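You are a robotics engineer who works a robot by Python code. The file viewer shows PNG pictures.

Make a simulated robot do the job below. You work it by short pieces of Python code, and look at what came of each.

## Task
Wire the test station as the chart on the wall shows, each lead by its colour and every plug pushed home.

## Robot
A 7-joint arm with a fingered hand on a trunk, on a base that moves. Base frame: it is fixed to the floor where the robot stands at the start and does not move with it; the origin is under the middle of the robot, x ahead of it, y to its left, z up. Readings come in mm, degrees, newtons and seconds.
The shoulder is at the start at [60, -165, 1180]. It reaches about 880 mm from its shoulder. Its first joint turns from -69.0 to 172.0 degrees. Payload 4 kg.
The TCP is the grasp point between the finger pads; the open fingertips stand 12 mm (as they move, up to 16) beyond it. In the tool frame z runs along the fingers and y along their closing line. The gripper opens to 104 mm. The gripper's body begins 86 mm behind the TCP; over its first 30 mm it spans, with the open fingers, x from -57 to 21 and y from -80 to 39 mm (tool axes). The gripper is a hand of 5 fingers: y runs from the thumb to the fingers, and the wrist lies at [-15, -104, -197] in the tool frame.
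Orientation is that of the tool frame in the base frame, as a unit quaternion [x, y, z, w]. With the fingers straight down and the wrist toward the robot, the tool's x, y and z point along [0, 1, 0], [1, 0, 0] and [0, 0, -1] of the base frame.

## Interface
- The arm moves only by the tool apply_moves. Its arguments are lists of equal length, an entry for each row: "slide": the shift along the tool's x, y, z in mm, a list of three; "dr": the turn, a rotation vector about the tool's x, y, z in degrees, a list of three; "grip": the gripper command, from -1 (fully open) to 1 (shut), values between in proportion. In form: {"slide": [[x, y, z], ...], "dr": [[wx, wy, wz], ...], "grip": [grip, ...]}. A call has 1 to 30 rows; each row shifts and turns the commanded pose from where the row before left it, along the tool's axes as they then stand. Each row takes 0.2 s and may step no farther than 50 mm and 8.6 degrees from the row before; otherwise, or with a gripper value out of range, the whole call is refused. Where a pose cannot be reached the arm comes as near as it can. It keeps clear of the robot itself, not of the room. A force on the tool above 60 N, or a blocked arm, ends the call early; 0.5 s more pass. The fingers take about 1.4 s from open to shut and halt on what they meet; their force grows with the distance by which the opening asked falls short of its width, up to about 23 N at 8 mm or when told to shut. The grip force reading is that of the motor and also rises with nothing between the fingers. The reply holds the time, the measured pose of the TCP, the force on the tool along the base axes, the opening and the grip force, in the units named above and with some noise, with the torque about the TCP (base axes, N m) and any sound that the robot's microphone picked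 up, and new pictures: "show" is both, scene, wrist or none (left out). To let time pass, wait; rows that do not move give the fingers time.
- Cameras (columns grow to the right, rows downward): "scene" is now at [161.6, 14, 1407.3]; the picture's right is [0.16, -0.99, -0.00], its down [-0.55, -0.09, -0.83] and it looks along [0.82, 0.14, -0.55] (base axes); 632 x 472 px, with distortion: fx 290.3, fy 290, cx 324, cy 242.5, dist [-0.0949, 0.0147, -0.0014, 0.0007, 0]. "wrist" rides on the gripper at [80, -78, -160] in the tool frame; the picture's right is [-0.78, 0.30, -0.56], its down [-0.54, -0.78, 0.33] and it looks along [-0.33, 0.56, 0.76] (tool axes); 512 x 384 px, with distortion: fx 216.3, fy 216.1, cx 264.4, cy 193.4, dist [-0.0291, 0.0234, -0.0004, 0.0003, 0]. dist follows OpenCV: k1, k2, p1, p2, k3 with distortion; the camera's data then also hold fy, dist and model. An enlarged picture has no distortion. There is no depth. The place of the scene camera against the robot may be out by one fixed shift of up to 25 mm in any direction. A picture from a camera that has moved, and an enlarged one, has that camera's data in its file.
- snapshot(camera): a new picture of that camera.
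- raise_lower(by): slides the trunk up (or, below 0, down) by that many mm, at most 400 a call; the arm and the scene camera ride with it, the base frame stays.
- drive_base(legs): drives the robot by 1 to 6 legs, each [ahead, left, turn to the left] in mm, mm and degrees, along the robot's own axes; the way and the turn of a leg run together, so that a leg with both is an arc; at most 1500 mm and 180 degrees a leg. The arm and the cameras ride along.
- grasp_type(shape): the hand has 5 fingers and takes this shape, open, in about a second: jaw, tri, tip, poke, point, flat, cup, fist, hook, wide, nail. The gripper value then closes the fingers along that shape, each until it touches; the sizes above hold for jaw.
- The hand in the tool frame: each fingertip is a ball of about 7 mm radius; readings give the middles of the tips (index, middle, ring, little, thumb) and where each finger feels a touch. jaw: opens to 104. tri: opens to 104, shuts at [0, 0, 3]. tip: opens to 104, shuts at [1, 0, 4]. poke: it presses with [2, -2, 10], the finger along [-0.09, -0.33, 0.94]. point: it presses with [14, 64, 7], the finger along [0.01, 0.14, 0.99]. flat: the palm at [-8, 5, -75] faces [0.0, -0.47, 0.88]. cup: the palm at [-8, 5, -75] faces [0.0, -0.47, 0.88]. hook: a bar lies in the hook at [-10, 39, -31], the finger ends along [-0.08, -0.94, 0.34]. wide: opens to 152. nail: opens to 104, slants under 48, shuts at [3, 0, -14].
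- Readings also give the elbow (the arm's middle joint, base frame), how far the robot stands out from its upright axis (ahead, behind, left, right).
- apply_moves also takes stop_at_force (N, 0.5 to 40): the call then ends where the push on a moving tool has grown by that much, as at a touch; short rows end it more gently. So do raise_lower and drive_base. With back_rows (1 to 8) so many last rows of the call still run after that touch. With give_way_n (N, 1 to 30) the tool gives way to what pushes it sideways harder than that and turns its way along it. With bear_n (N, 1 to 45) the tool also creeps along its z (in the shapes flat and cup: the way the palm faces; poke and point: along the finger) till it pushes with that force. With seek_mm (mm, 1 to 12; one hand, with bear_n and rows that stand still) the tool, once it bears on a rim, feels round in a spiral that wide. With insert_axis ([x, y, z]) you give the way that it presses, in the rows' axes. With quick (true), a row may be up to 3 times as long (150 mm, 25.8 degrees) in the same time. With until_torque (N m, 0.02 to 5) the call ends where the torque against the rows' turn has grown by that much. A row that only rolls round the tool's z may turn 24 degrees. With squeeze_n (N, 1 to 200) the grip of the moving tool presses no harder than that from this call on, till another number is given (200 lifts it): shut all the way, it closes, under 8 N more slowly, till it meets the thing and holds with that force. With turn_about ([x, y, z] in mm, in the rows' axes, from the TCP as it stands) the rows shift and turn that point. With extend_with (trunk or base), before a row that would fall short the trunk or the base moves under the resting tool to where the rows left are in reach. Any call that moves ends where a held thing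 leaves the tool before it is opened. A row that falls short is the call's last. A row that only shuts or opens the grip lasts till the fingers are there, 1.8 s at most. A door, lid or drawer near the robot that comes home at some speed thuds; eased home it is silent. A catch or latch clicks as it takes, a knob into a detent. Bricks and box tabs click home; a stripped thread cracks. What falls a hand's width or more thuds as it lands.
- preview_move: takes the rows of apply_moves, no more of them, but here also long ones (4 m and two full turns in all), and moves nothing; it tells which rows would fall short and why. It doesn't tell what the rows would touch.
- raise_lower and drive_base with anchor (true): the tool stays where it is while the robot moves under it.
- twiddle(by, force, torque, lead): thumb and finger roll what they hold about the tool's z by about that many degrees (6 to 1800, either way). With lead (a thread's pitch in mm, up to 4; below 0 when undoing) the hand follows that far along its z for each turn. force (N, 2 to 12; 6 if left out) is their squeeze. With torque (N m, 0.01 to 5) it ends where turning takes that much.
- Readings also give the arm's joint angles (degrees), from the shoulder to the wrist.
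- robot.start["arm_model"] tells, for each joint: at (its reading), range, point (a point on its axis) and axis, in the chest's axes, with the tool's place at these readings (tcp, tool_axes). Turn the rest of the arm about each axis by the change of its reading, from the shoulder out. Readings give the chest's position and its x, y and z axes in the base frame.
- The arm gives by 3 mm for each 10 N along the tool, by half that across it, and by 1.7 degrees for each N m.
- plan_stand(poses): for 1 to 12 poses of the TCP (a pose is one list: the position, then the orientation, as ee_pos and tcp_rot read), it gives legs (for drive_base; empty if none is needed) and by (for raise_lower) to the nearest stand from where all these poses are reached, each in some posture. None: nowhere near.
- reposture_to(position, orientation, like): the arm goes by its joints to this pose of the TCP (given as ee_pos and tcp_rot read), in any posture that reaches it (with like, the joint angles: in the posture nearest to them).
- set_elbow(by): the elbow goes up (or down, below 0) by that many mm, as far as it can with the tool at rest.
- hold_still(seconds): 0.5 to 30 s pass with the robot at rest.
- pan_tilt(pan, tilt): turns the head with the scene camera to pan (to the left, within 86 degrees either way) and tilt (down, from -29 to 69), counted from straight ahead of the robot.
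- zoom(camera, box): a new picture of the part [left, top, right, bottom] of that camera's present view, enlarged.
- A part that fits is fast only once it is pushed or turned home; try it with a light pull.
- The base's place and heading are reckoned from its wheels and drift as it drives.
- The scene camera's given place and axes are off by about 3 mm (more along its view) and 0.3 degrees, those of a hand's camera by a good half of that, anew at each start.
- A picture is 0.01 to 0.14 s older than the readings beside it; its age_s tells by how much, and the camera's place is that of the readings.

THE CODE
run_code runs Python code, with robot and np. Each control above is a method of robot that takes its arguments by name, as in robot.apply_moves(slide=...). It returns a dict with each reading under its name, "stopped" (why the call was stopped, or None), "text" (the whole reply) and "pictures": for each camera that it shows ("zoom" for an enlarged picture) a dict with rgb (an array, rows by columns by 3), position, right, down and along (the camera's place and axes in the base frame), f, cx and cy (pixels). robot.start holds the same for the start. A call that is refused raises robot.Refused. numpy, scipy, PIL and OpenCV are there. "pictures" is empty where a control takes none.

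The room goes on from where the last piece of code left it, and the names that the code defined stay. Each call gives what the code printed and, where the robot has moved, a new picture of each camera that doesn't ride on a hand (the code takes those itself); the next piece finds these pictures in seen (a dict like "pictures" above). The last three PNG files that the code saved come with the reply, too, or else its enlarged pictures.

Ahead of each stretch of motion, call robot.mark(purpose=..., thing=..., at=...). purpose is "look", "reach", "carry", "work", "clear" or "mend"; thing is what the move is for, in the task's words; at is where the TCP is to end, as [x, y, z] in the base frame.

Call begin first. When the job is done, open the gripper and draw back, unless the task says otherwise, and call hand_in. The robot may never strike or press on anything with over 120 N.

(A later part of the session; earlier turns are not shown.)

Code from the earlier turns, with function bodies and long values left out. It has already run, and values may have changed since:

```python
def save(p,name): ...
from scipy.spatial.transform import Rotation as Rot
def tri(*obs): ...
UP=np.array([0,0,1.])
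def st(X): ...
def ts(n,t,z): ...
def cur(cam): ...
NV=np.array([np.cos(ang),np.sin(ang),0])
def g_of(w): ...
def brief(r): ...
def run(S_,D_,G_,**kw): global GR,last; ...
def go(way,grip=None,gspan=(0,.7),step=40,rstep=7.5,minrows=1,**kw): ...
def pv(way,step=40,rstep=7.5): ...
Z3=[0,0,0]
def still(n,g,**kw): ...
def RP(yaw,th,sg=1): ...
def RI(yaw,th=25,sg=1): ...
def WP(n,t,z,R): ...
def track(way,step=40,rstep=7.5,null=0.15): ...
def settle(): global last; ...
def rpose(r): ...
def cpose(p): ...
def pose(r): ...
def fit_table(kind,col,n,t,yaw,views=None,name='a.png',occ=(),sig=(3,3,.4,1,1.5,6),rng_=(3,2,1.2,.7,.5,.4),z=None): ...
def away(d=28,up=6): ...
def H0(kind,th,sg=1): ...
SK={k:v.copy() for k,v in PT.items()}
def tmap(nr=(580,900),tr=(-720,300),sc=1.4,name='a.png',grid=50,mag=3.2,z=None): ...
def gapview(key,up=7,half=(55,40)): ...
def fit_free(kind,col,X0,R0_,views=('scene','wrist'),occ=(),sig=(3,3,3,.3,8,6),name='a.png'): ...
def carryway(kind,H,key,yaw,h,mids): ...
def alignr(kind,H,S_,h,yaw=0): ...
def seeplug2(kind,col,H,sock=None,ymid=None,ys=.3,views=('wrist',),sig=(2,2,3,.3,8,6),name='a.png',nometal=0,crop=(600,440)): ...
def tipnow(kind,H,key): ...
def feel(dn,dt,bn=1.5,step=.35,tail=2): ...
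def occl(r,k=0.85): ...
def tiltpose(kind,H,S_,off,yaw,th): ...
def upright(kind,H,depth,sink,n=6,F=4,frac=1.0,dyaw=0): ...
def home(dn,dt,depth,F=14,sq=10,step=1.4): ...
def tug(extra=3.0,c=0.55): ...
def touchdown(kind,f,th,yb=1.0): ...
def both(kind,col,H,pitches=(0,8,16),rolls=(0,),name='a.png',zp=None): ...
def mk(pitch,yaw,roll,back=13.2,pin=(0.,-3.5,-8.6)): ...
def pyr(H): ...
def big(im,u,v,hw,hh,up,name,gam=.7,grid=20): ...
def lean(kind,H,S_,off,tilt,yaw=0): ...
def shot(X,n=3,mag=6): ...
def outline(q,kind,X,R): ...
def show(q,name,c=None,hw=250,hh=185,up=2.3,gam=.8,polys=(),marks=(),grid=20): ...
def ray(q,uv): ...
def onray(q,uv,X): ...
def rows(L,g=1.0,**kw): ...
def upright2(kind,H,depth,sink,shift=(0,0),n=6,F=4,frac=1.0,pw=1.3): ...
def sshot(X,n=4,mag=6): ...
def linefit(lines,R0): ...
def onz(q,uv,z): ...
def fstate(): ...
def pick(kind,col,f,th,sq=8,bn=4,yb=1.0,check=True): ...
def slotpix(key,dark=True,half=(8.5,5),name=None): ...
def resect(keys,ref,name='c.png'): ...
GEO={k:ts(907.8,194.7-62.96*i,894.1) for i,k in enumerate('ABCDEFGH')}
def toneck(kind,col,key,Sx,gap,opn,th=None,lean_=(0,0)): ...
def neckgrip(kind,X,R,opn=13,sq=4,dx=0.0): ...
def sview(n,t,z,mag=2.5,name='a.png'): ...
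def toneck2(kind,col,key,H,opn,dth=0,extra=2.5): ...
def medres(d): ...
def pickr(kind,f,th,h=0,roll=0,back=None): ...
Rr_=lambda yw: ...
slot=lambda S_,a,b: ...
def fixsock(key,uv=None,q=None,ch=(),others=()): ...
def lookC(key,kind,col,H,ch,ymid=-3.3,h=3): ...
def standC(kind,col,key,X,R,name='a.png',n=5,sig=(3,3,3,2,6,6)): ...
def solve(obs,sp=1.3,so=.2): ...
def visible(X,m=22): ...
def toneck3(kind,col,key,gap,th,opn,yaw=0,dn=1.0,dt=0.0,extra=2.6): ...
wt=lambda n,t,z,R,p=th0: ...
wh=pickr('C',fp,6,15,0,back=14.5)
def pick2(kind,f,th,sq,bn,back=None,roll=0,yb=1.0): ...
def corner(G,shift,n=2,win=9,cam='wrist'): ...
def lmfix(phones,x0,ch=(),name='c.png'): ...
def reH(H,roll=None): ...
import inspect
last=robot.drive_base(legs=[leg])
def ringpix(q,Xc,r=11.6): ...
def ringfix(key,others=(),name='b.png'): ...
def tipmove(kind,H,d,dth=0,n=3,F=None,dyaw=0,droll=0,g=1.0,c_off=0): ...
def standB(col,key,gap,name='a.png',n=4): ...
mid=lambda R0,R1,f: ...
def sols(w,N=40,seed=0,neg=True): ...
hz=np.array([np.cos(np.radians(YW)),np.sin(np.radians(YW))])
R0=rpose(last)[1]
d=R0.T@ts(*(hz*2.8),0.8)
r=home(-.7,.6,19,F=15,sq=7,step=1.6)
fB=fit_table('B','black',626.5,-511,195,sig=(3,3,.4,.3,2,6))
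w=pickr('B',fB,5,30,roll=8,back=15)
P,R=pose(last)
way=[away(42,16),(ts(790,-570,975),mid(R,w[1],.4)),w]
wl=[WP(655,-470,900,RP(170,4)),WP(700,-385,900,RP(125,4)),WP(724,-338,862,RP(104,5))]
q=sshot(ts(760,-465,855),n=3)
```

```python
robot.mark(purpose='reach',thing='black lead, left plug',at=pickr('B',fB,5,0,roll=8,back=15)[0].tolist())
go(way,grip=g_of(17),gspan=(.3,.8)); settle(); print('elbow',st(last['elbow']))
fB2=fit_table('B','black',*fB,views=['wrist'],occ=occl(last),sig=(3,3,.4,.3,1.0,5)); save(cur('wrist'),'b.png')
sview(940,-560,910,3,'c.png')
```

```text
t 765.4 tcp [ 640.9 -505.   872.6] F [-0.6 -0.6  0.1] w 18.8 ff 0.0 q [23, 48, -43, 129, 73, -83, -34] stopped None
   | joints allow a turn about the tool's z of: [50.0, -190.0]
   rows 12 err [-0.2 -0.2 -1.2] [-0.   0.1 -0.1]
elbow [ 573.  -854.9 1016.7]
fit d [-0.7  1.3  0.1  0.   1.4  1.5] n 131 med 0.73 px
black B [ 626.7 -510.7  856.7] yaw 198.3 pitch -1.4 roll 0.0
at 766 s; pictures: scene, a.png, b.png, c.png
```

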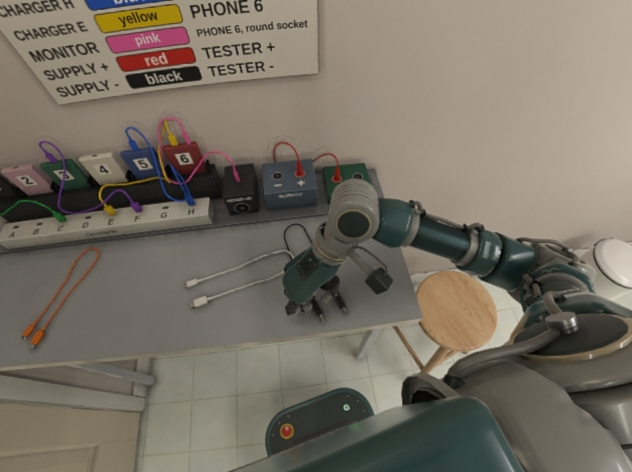

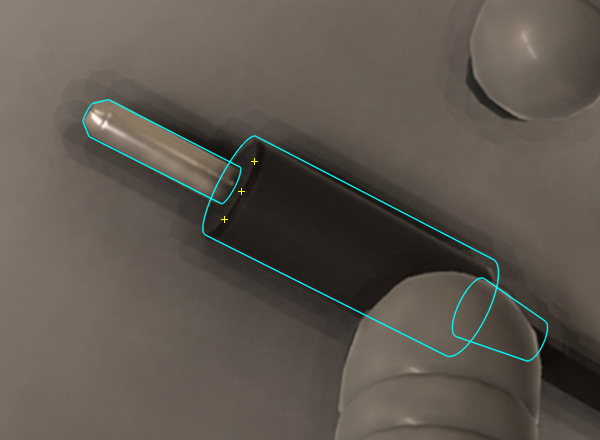

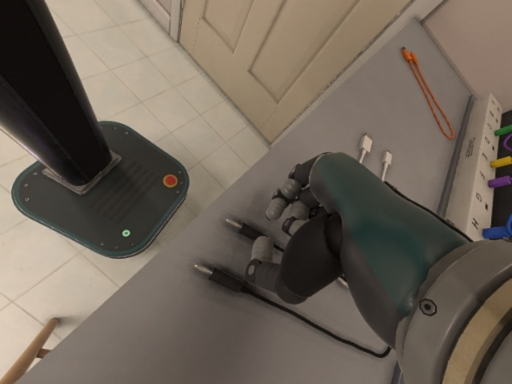

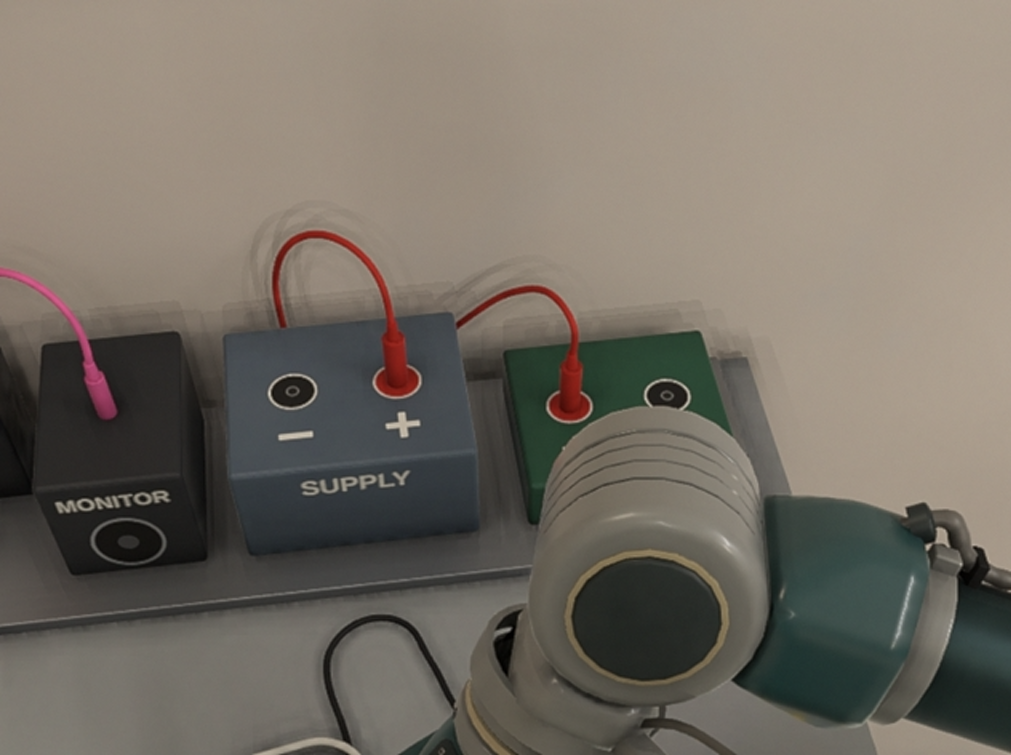

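```python
fB=(626.3,-510.3,197.3)
ok=pick2('B',fB,5,6,2.5,back=15,roll=8)
if ok:
    robot.mark(purpose='carry',thing='black plug, off the white lead',at=WP(727,-334,861,RP(108,5))[0].tolist())
    rows([(0,0,5),(0,0,8),(0,1,8),(1,3,10)]); fstate()
    H=seeplug2('B','black',(np.array([17.5,-4.2,-9.8]),mk(5,0,0)[1]),ymid=-4.2,ys=.7,sig=(3,2,2,.3,6,5)); print(pyr(H))
```

```text
t 766.7 tcp [ 639.9 -502.4  849.2] F [ 0.3  1.1 -0.6] w 18.8 ff 0.1 q [21, 48, -44, 127, 71, -81, -36] stopped None
   | joints allow a turn about the tool's z of: [150.0, -190.0]
   rows 2 err [-1.5  2.   0.6] [ 0.   0.3 -0. ]
t 768.3 tcp [ 641.2 -503.   844.6] F [-0.4  0.7  1.2] w 17.2 ff 0.0 q [21, 48, -45, 126, 70, -80, -37] stopped stopped in row 5: the force on the tool changed by as much as was asked; the commanded pose now lies on the row's line, as far along as the tool got
   | touch: [[6.3, 19.7, -7.0], -, -, -, -]
   | joints allow a turn about the tool's z of: [150.0, -190.0]
   | stopped in row 5: the force on the tool changed by as much as was asked; the commanded pose now lies on the row's line, as far along as the tool got
touch after descent [[6.3, 19.7, -7.0], None, None, None, None] pin [ 640.2 -503.5  859.5]
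t 770.0 tcp [ 640.4 -503.8  844.7] F [0.6 0.  3.4] w 5.8 ff 7.0 q [21, 48, -45, 126, 70, -80, -37] stopped None
   | mean force: [0.43, -0.24, 3.02]
   | touch: [[1.4, 4.2, -10.3], -, -, -, [1.4, -6.4, -12.3]]
   | joints allow a turn about the tool's z of: [150.0, -190.0]
['mean force: [0.43, -0.24, 3.02]'] touch [[1.4, 4.2, -10.3], [1.4, -6.4, -12.3]] tips [4.2, 7.7, -14.3] [2.8, -12.1, -15.9] w 5.8 ff 7.0
t 771.8 tcp [ 641.7 -499.9  872.8] F [-0.6 -0.6  0. ] w 4.4 ff 5.9 q [24, 47, -44, 129, 73, -84, -34] stopped None
   | touch: [[0.6, 3.5, -9.1], -, -, -, [1.0, -7.4, -10.0]]
   | joints allow a turn about the tool's z of: [50.0, -190.0]
[] touch [[0.6, 3.5, -9.1], [1.0, -7.4, -10.0]] tips [4.9, 8.7, -13.4] [3.2, -12.5, -15.4] w 4.4 ff 5.9
fit d [-1.2  0.4  2.2 -0.  -4.4  1.8] n 137 med 0.25 px
in tool [16.2 -3.8 -7.7] at pinch [  0.8  -4.3 -10.3] axis [56.5  1.8  9.4] tip in tool [31.6 -3.3 -5.2] | tip [ 612.8 -511.5  881.2] axis n,t deg [-54.7 -16.3] 
[9.4 1.8 0.1]
at 772 s; pictures: scene, a.png
```

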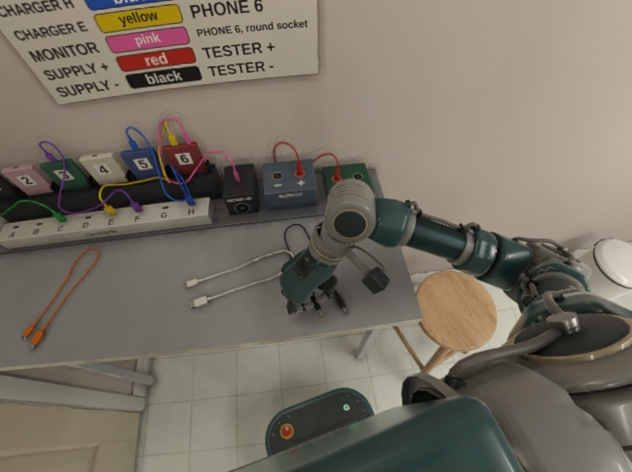

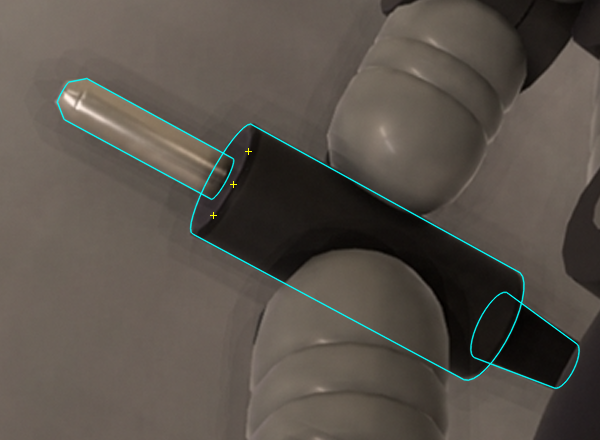

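```python
Rl=lambda yw:RP(yw,5)@Rot.from_euler('x',6,degrees=True).as_matrix()
way=[WP(645,-440,893,Rl(168)),WP(680,-368,893,Rl(133)),WP(727,-332,872,Rl(108))]
go(way,step=26,rstep=7); settle(); fstate(); print('elbow',st(last['elbow']))
save(cur('wrist'),'b.png'); tmap((600,900),(-620,-220),sc=2.6,name='c.png',grid=20,mag=5)
```

```text
t 774.9 tcp [ 730.1 -331.7  857.2] F [-0.1  0.9  0.2] w 4.4 ff 6.2 q [22, 12, -50, 116, 5, -96, 49] stopped None
   | touch: [[0.7, 2.7, -9.5], -, -, -, [1.1, -7.5, -12.0]]
   | joints allow a turn about the tool's z of: [40.0, -240.0]
   rows 13 err [2.1 1.1 0. ] [ 0.  -0.4  0.3]
['mean force: [-0.29, -0.09, -0.08]'] touch [[0.0, 3.2, -8.7], [1.3, -6.6, -11.2]] tips [4.6, 7.5, -13.7] [0.8, -12.8, -14.8] w 5.2 ff 6.3
elbow [ 561.4 -660.5  922.1]
at 775 s; pictures: scene, b.png, c.png
```

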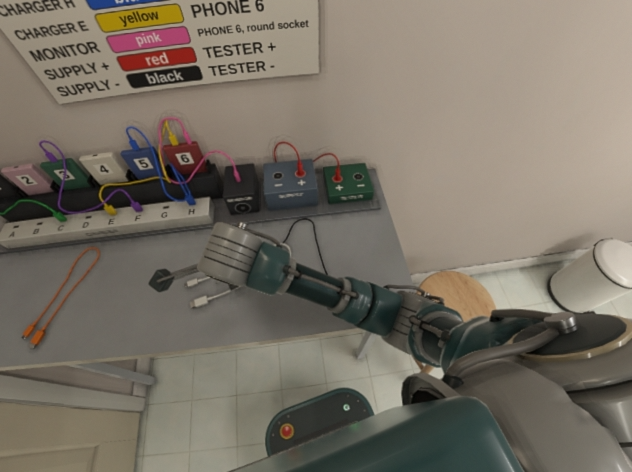

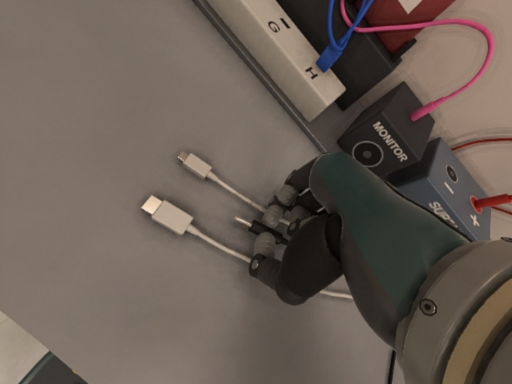

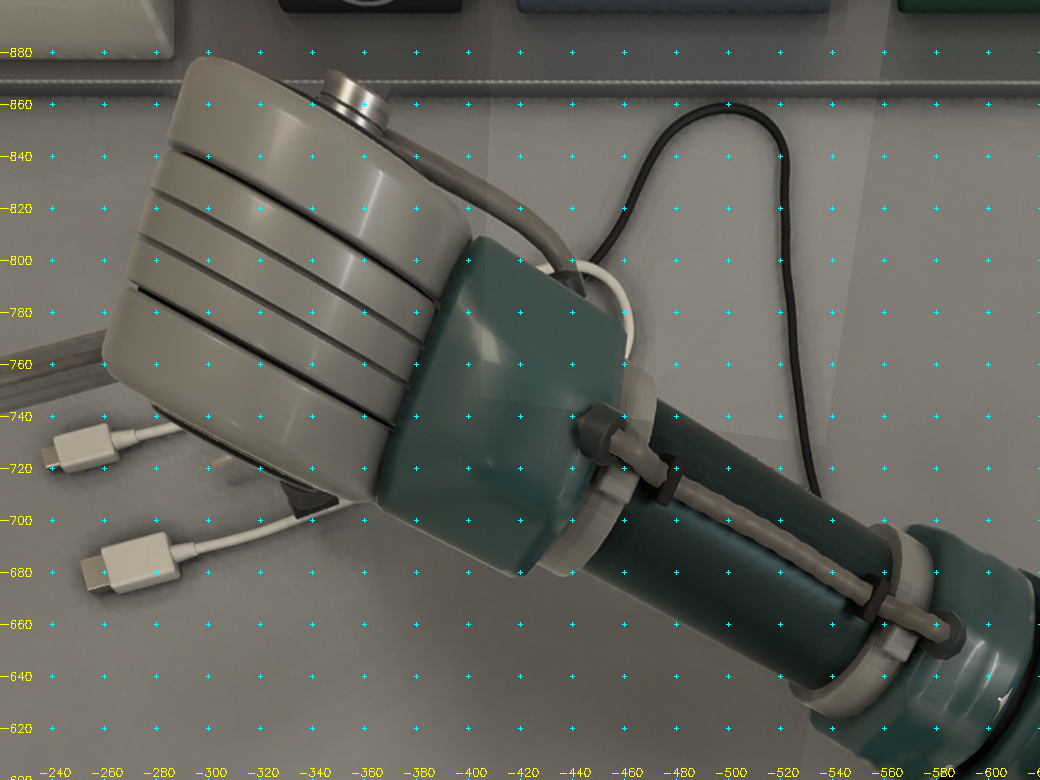

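```python
fA=fit_table('A','white',679.5,-260,103,sig=(3,3,.4,1,1.5,6),views=['scene','wrist'],occ=occl(last))
rows([(-1,0,-3),(-1,0,-3),(0,0,-2),(0,0,-1.5),(0,0,-1.5),(0,0,-1.5)],stop_at_force=1.8)
robot.mark(purpose='clear',thing='black plug',at=(pose(last)[0]+UP*30).tolist())
still(2,g_of(14)); print(last['touch'])
wA=pickr('A',fA,23,32,roll=0,back=16.5)
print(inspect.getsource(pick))
save(cur('wrist'),'b.png')
```

```text
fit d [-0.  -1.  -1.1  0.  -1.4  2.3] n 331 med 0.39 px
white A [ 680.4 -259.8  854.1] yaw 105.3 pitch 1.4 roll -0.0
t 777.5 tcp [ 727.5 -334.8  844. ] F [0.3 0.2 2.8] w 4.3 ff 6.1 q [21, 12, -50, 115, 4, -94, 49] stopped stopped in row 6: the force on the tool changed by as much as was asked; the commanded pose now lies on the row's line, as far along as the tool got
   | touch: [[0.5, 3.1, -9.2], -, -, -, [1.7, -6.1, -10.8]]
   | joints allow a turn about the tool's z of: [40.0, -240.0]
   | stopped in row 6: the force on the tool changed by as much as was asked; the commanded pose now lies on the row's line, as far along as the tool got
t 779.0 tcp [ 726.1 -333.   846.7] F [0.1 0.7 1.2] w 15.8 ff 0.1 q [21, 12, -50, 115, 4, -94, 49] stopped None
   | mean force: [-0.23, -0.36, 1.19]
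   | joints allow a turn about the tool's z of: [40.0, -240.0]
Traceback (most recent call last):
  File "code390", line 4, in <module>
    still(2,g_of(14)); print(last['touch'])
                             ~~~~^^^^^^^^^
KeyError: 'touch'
at 779 s; pictures: scene, a.png
```

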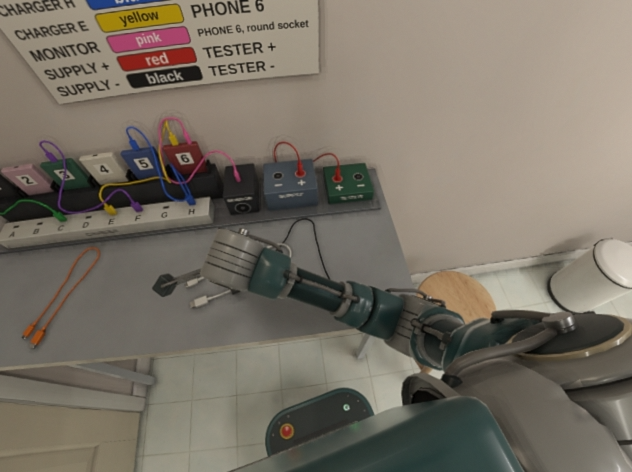

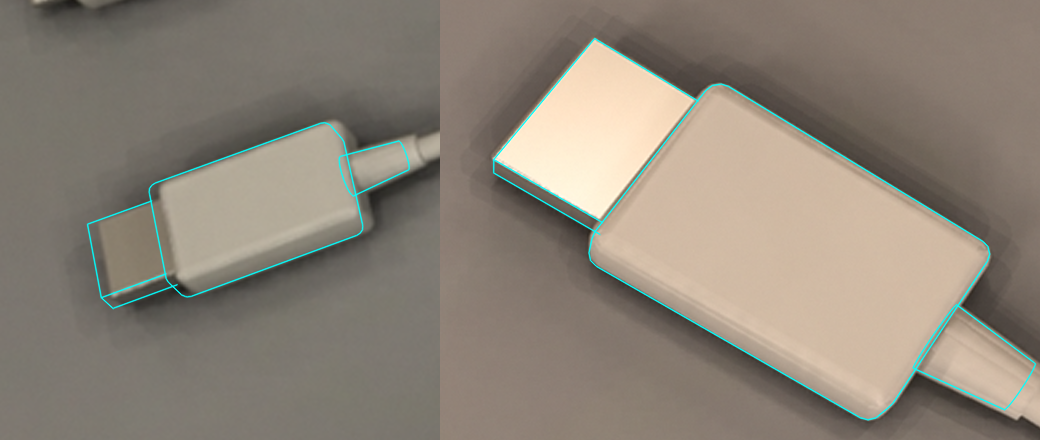

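```python
fA=(680.3,-260.6,105.0)
wA=pickr('A',fA,22,30,roll=0,back=16.5); P,R=pose(last)
robot.mark(purpose='reach',thing='white lead, big plug',at=pickr('A',fA,22,0,back=16.5)[0].tolist())
way=[(P+UP*18,R),(ts(712,-312,880),mid(R,wA[1],.45)),wA]
pv(way); go(way,grip=g_of(24),gspan=(.4,.9),step=22,rstep=6); settle(); print('elbow',st(last['elbow']))
fA2=fit_table('A','white',*fA,views=['wrist'],occ=occl(last),sig=(3,3,.4,1,1.0,5)); save(cur('wrist'),'b.png')
tmap((600,900),(-620,-220),sc=2.6,name='c.png',grid=20,mag=5)
```

```text
3 rows: every row is in reach
fingertips at the last pose, as now bent (base frame): [[750.0, -64.0, 887.0], [746.0, -94.0, 914.0], [752.0, -111.0, 915.0], [758.0, -123.0, 917.0], [724.0, -80.0, 889.0]]
t 780.5 tcp [ 685.4 -271.   873.8] F [-0.4  0.1  0.1] w 23.7 ff 0.0 q [16, 10, -53, 120, -1, -84, 63] stopped None
   | joints allow a turn about the tool's z of: [40.0, -260.0]
   rows 5 err [-0.5  1.9 -0.5] [-0.   0.1 -0.2]
elbow [ 527.3 -656.5  905.1]
fit d [ 1.   1.6 -0.5 -0.5 -0.4  0.1] n 121 med 0.28 px
white A [ 678.5 -260.   854.7] yaw 105.1 pitch 0.4 roll -0.5
at 781 s; pictures: scene, a.png, b.png, c.png
```

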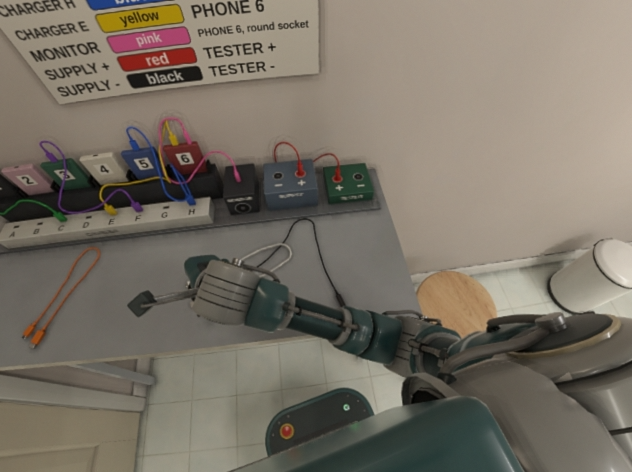

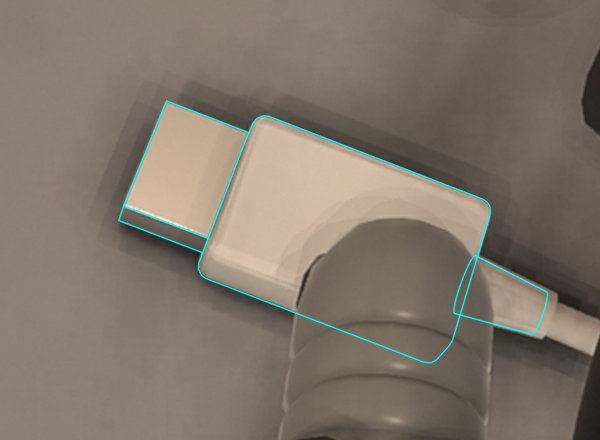

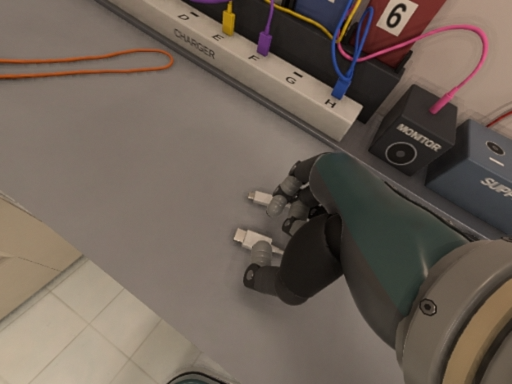

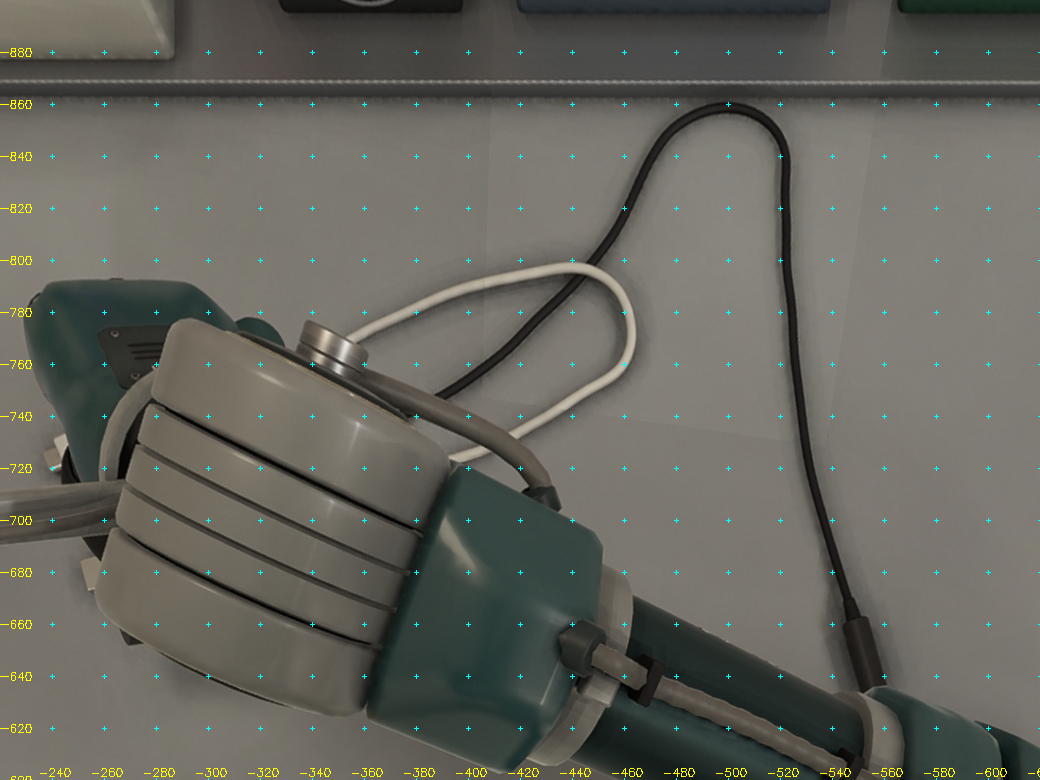

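```python
fA=(679.2,-260.3,105.0)
ok=pick2('A',fA,22,7,2.5,back=16.5,yb=.6); print('elbow',st(last['elbow']))
if ok:
    robot.mark(purpose='carry',thing='white big plug to CHARGER A',at=(GEO['A']+UP*35+NV*12).tolist())
    rows([(0,0,5),(0,0,8),(0,0,8),(0,-1,10),(0,-3,12)]); fstate()
    H=seeplug2('A','white',H0('A',22),ymid=-3.2,ys=.25,sig=(3,2,3,3,8,5)); print(pyr(H))
```

```text
t 781.9 tcp [ 686.5 -273.5  849.6] F [-0.6 -0.4 -0.3] w 23.7 ff 0.2 q [14, 11, -54, 118, -2, -80, 63] stopped None
   | joints allow a turn about the tool's z of: [50.0, -260.0]
   rows 2 err [ 1.2 -1.1  0.3] [-0.2  0.2  0.2]
t 783.5 tcp [ 686.2 -273.9  843.7] F [-0.4  0.9  0.9] w 24.0 ff 0.0 q [14, 11, -54, 117, -2, -79, 63] stopped stopped in row 6: the force on the tool changed by as much as was asked; the commanded pose now lies on the row's line, as far along as the tool got
   | touch: [[-2.4, 14.6, -7.1], -, -, -, [-1.6, -22.5, -7.4]]
   | joints allow a turn about the tool's z of: [50.0, -260.0]
   | stopped in row 6: the force on the tool changed by as much as was asked; the commanded pose now lies on the row's line, as far along as the tool got
touch after descent [[-2.4, 14.6, -7.1], None, None, None, [-1.6, -22.5, -7.4]] pin [ 685.  -277.6  858.1]
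t 785.0 tcp [ 686.2 -273.9  843.3] F [-1.  -0.   2.1] w 12.0 ff 4.1 q [14, 11, -54, 117, -2, -78, 63] stopped None
   | mean force: [0.04, -0.07, 2.42]
   | touch: [[0.0, 9.4, -10.5], -, -, -, [3.8, -9.3, -15.4]]
   | joints allow a turn about the tool's z of: [50.0, -260.0]
['mean force: [0.04, -0.07, 2.42]'] touch [[0.0, 9.4, -10.5], [3.8, -9.3, -15.4]] tips [3.1, 12.0, -13.7] [2.7, -14.3, -15.1] w 12.0 ff 4.1
elbow [ 515.  -667.4  901.1]
t 786.6 tcp [ 686.3 -278.7  885.9] F [ 0.8 -0.3 -0.4] w 11.4 ff 3.1 q [16, 10, -52, 122, 0, -86, 61] stopped None
   | touch: [[2.4, 8.1, -12.5], -, -, -, [2.7, -8.4, -14.0]]
   | joints allow a turn about the tool's z of: [40.0, -260.0]
[] touch [[2.4, 8.1, -12.5], [2.7, -8.4, -14.0]] tips [3.4, 12.8, -12.9] [2.2, -14.2, -16.3] w 11.4 ff 3.1
fit d [ 1.5 -0.9 -0.9  2.1  1.2 -2.1] n 126 med 0.31 px
in tool [18.  -3.7 -5.3] at pinch [  2.6  -3.1 -11.2] axis [53.5 -2.  20.3] tip in tool [26.4 -4.  -2.1] | tip [ 676.3 -256.9  897.7] axis n,t deg [-17.   54.7] 
[20.8 -2.   2.1]
at 787 s; pictures: scene, a.png
```

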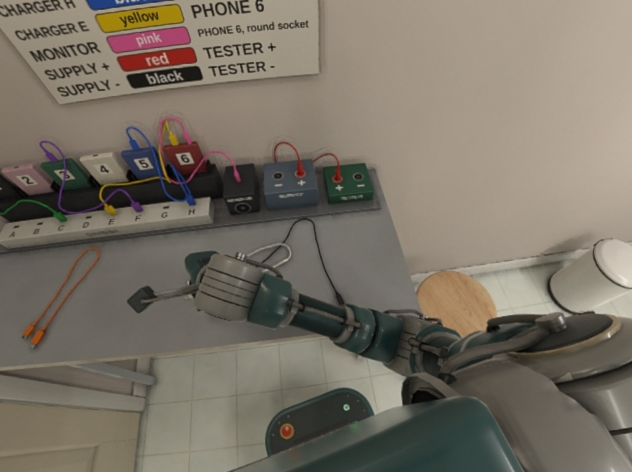

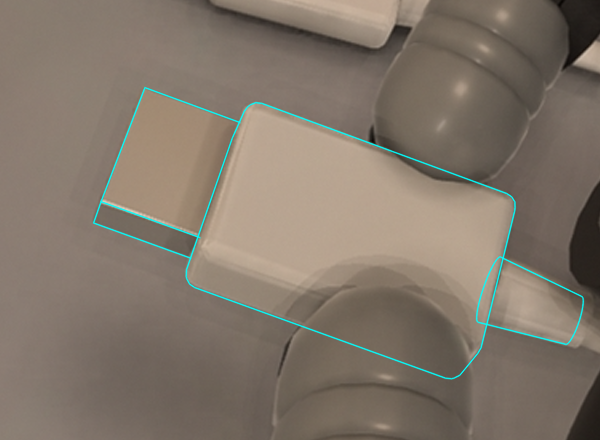

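```python
way=[WP(705,-315,975,RP(110,18)),WP(765,-335,1095,RP(128,2))]
track(way); pv(way); go(way,step=28,rstep=6); fstate(); print('elbow',st(last['elbow']))
H=seeplug2('A','white',H,ymid=-3.2,ys=.25,sig=(3,2,3,3,8,5)); print(pyr(H))
save(cur('wrist'),'b.png'); tmap((600,900),(-620,-160),sc=2.4,name='c.png',grid=20,mag=5)
```

```text
0 [ 686. -279.  886.] [ 17.  11. -52. 122.   2. -86.  62.] e0 0 wr [ 609. -391. 1064.] el [ 531. -660.  909.]
3 [ 719. -318.  990.] [  37.   15.  -49.  128.   23. -102.   58.] e0 0 wr [ 648. -419. 1176.] el [ 638. -666.  972.]
6 [ 768. -335. 1080.] [ 69.  25. -58. 120.  52. -97.  54.] e0 0 wr [ 699. -417. 1277.] el [ 734. -697. 1126.]
6 rows: every row is in reach
fingertips at the last pose, as now bent (base frame): [[835.0, -95.0, 1094.0], [837.0, -116.0, 1135.0], [848.0, -127.0, 1142.0], [857.0, -136.0, 1147.0], [819.0, -117.0, 1097.0]]
t 788.8 tcp [ 766.6 -335.7 1079.4] F [-0.8  0.4 -0.2] w 12.1 ff 3.5 q [62, 19, -51, 121, 46, -105, 49] stopped None
   | touch: [[2.3, 7.3, -11.8], -, -, -, [1.7, -8.4, -13.7]]
   | joints allow a turn about the tool's z of: [150.0, -220.0]
   rows 8 err [-1.6 -0.4 -1.1] [ 0.1 -0.2 -0.1]
[] touch [[2.3, 7.3, -11.8], [1.7, -8.4, -13.7]] tips [4.0, 11.7, -14.0] [2.2, -14.6, -15.2] w 12.1 ff 3.5
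elbow [ 724.6 -673.4 1086. ]
fit d [ 0.1  0.3 -0.7 -2.9  2.9  1. ] n 140 med 0.36 px
in tool [18.4 -3.5 -5.8] at pinch [  2.   -3.2 -11.1] axis [54.5 -1.  17.6] tip in tool [26.9 -3.6 -3.1] | tip [ 747.5 -314.4 1083.3] axis n,t deg [-34.5  42.9] 
[17.9 -1.  -0.7]
at 789 s; pictures: scene, a.png, b.png, c.png
```

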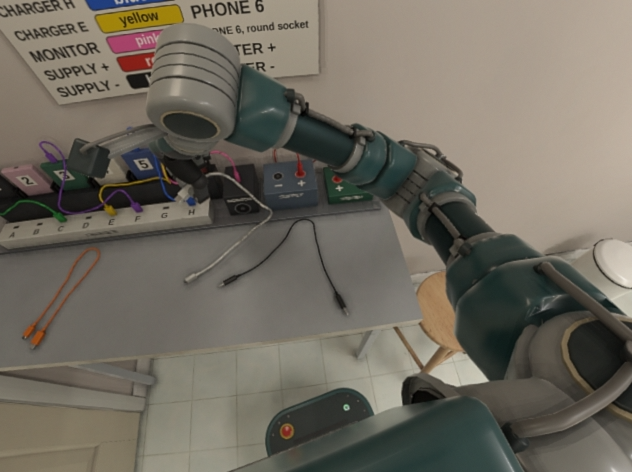

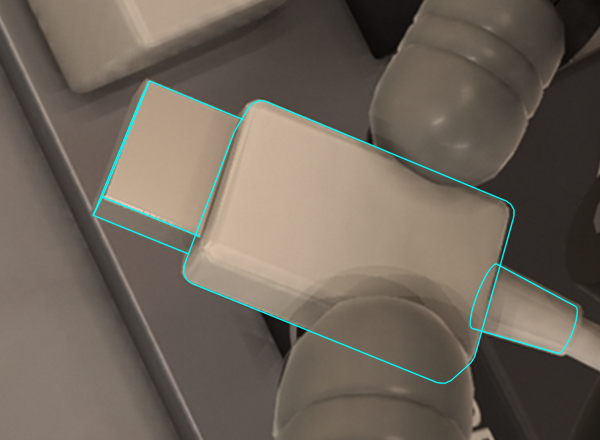

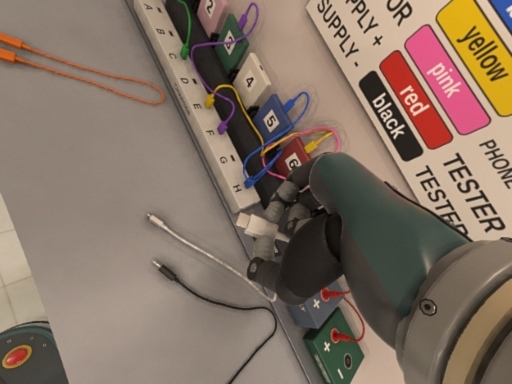

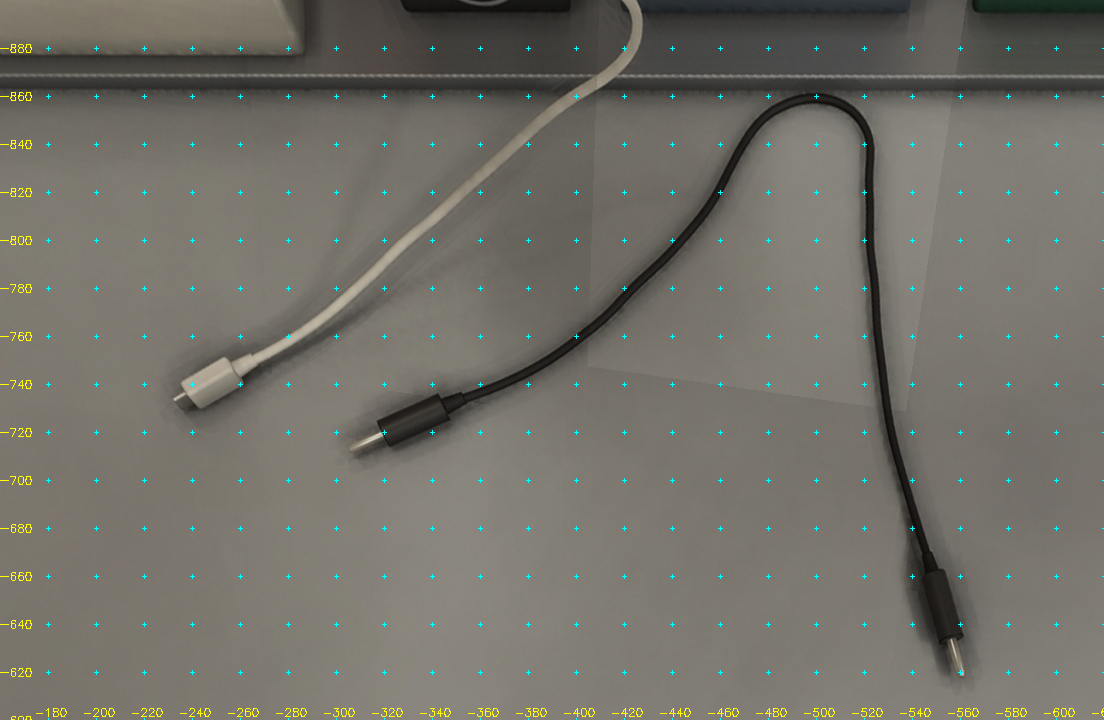

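```python
SKR={k:SK[k].copy() for k in ('S-','S+','T+','T-')}
def side(dt,dn=0):
    global last
    hd=np.radians(last['robot x, y, heading'][2]); d=ts(dn,dt,0); leg=[float(d[0]*np.cos(hd)+d[1]*np.sin(hd)),float(-d[0]*np.sin(hd)+d[1]*np.cos(hd)),0.0]
    last=robot.drive_base(legs=[leg]); brief(last); print(last['robot x, y, heading'])
side(335); fstate()
H=seeplug2('A','white',H,ymid=-3.2,ys=.25,sig=(3,2,3,3,8,5)); print(pyr(H))
save(cur('wrist'),'b.png'); tmap((590,960),(-420,300),sc=1.8,name='c.png',grid=50,mag=4)
```

```text
t 791.8 tcp [ 767.6    4.6 1079.9] F [-0.2  0.6  0.5] w 11.8 ff 3.0 q [62, 19, -51, 121, 46, -105, 49] stopped None
   | touch: [[1.3, 6.7, -12.1], -, -, -, [3.4, -9.5, -13.4]]
[357.8, -55.2, 28.4]
[] touch [[1.3, 6.7, -12.1], [3.4, -9.5, -13.4]] tips [4.0, 11.7, -14.0] [3.3, -14.1, -15.1] w 11.8 ff 3.0
fit d [ 1.   0.8 -0.2 -3.2  1.6  2.8] n 119 med 0.37 px
in tool [19.4 -2.7 -5.7] at pinch [  2.4  -3.2 -10.7] axis [55.   1.8 16. ] tip in tool [28.  -2.4 -3.3] | tip [ 748.7   25.1 1084. ] axis n,t deg [-32.5  45. ] 
[16.2  1.8 -3.9]
at 792 s; pictures: scene, a.png, b.png, c.png
```

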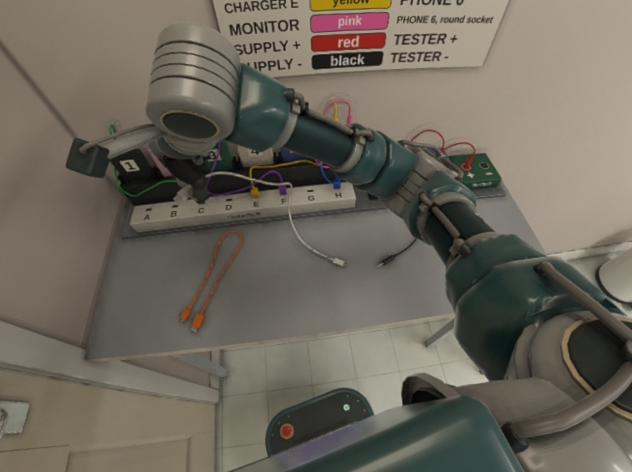

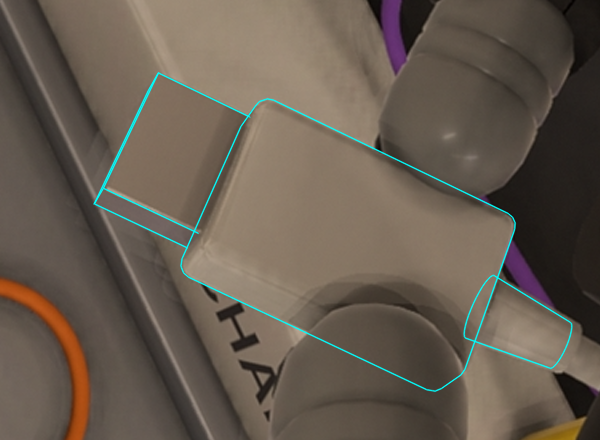

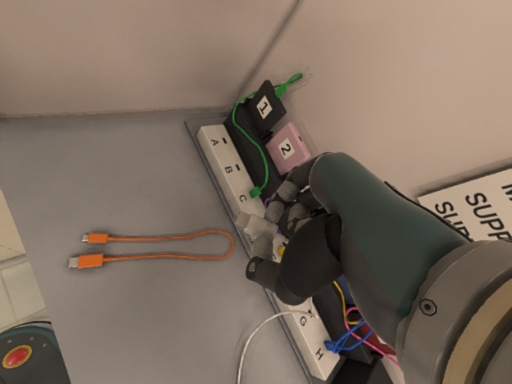

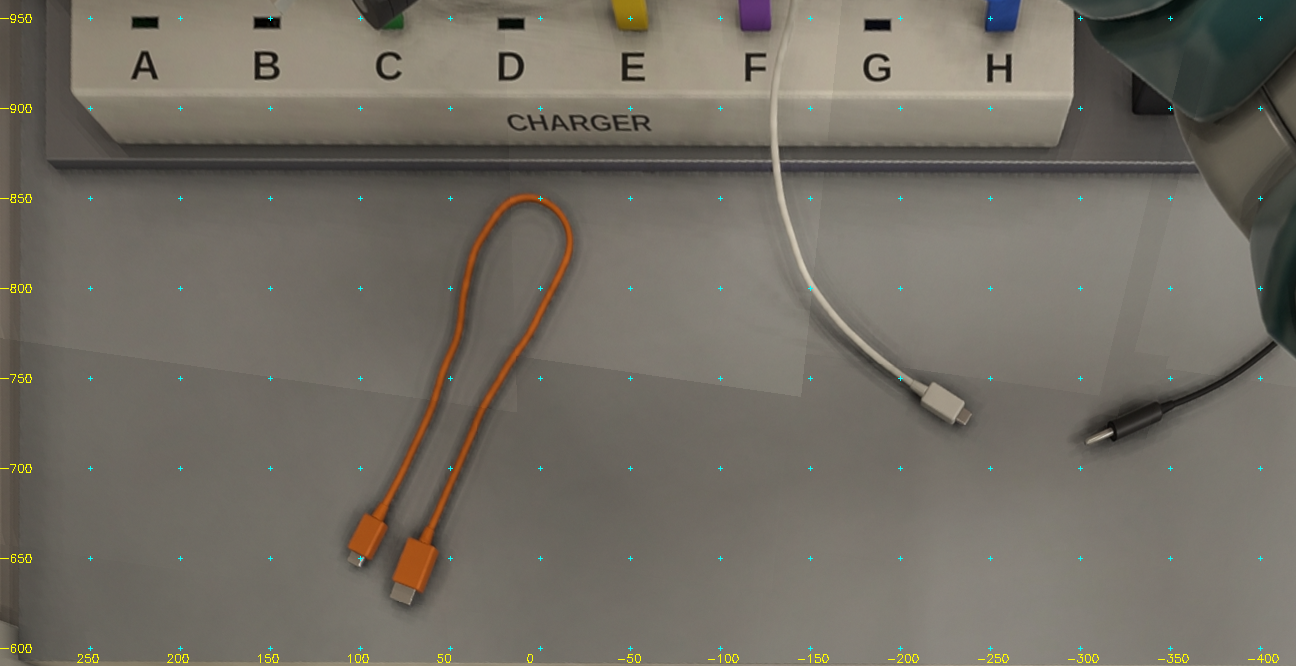

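```python
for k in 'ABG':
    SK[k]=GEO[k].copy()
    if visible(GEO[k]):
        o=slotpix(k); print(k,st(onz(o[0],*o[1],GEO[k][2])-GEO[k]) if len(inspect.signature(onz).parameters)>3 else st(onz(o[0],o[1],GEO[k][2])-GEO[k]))
xs,_,_=lmfix(('P2',),ts(0,0,0),ch=('A','B'))
qa=sshot(ts(925,170,925),n=2,mag=4); show(qa,'a.png',hw=300,hh=220,up=1.8,marks=[GEO['A'],GEO['B']])
qb=shot(ts(925,170,925),n=2,mag=3); show(qb,'b.png',marks=[GEO['A'],GEO['B']])
```

```text
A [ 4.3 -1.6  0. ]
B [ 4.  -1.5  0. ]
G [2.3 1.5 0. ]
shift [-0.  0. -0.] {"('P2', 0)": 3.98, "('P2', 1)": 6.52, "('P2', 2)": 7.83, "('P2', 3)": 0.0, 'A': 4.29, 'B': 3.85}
at 792 s; pictures: c.png, a.png, b.png
```

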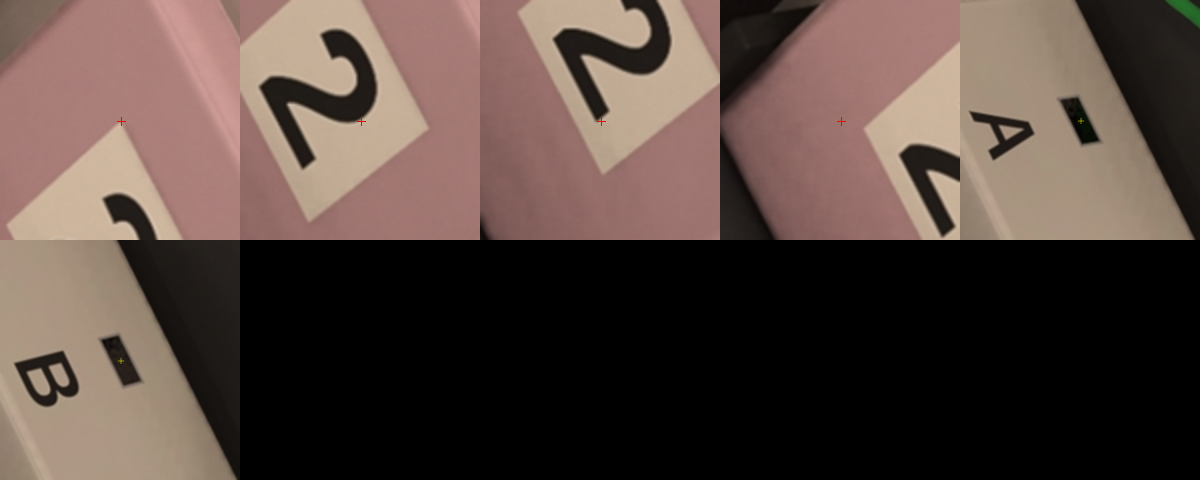

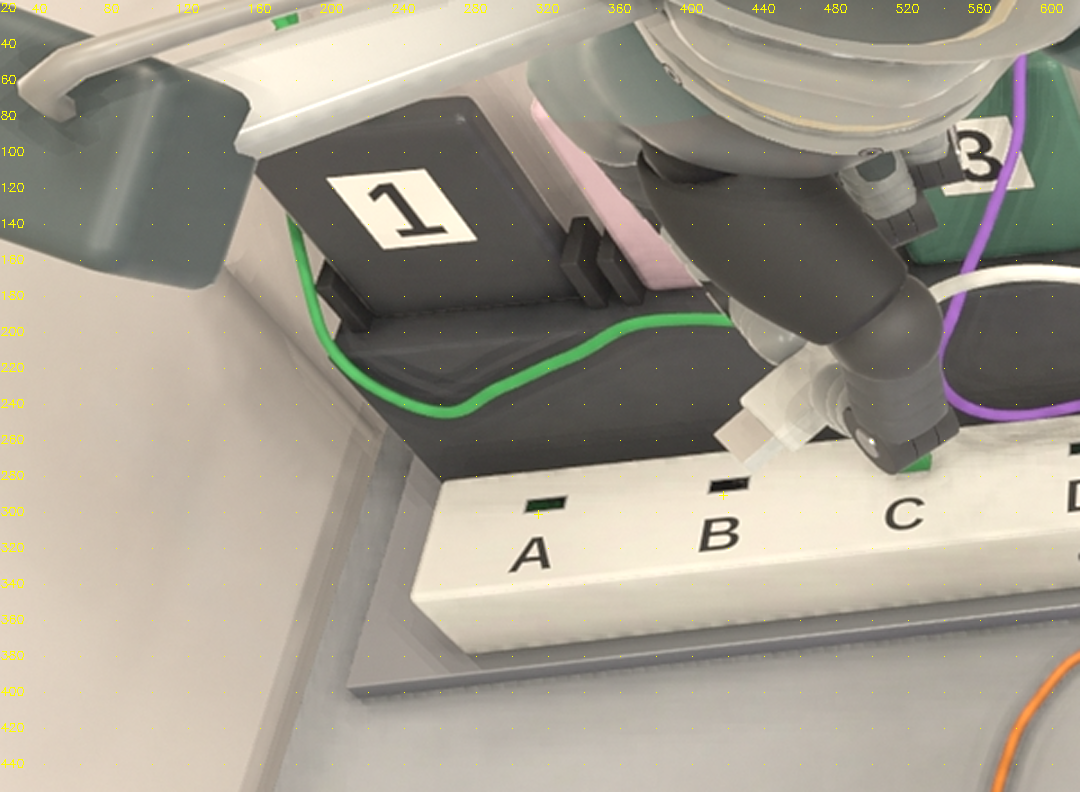

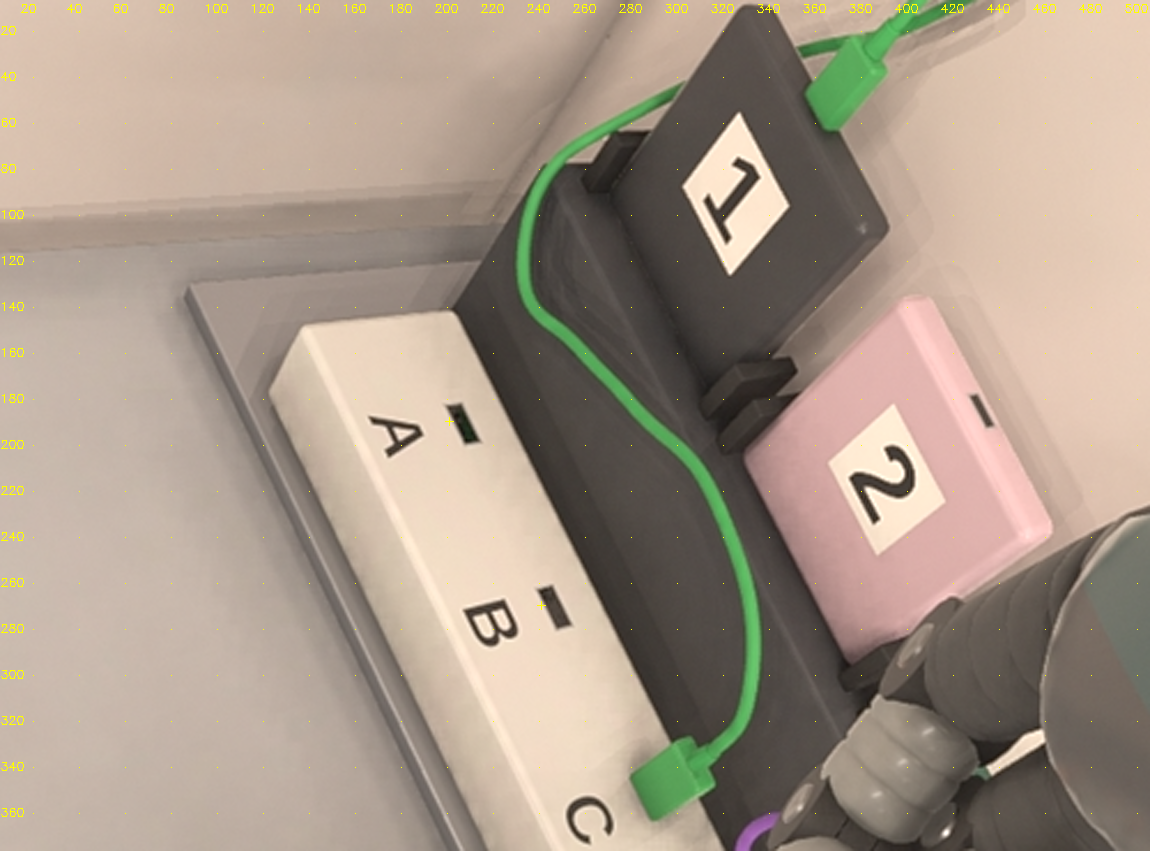

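```python
xs,_,_=lmfix(('P2',),ts(4.2,-1.5,0),ch=('A','B'))
SK['A']=GEO['A']+xs
for (a_,b_) in [((262,244),(236,137)),((345,196),(300,200))]:
    Xg,e=tri((qa,*a_),(qb,*b_)); print(st(Xg),e)
wh=lean('A',reH(H,0),SK['A'],(-12,0,24),18)
way=[WP(775,120,1060,RP(160,-15)),WP(830,185,1000,RI(0,50)),wh]
track(way+[lean('A',reH(H,0),SK['A'],(0,0,-2),2)]); pv(way)
```

```text
shift [ 4.  -2.3 -0.2] {"('P2', 0)": 0.06, "('P2', 1)": 0.12, "('P2', 2)": 0.02, "('P2', 3)": 6.76, 'A': 0.74, 'B': 0.78}
Traceback (most recent call last):
  File "code396", line 4, in <module>
    Xg,e=tri((qa,*a_),(qb,*b_)); print(st(Xg),e)
         ~~~^^^^^^^^^^^^^^^^^^^
  File "code5", line 24, in tri
    o,d=ray(p,u,v); M=np.eye(3)-np.outer(d,d); A+=M; b+=M@o; rs.append((o,M))
        ~~~^^^^^^^
TypeError: ray() takes 2 positional arguments but 3 were given
at 792 s; pictures: c.png
```

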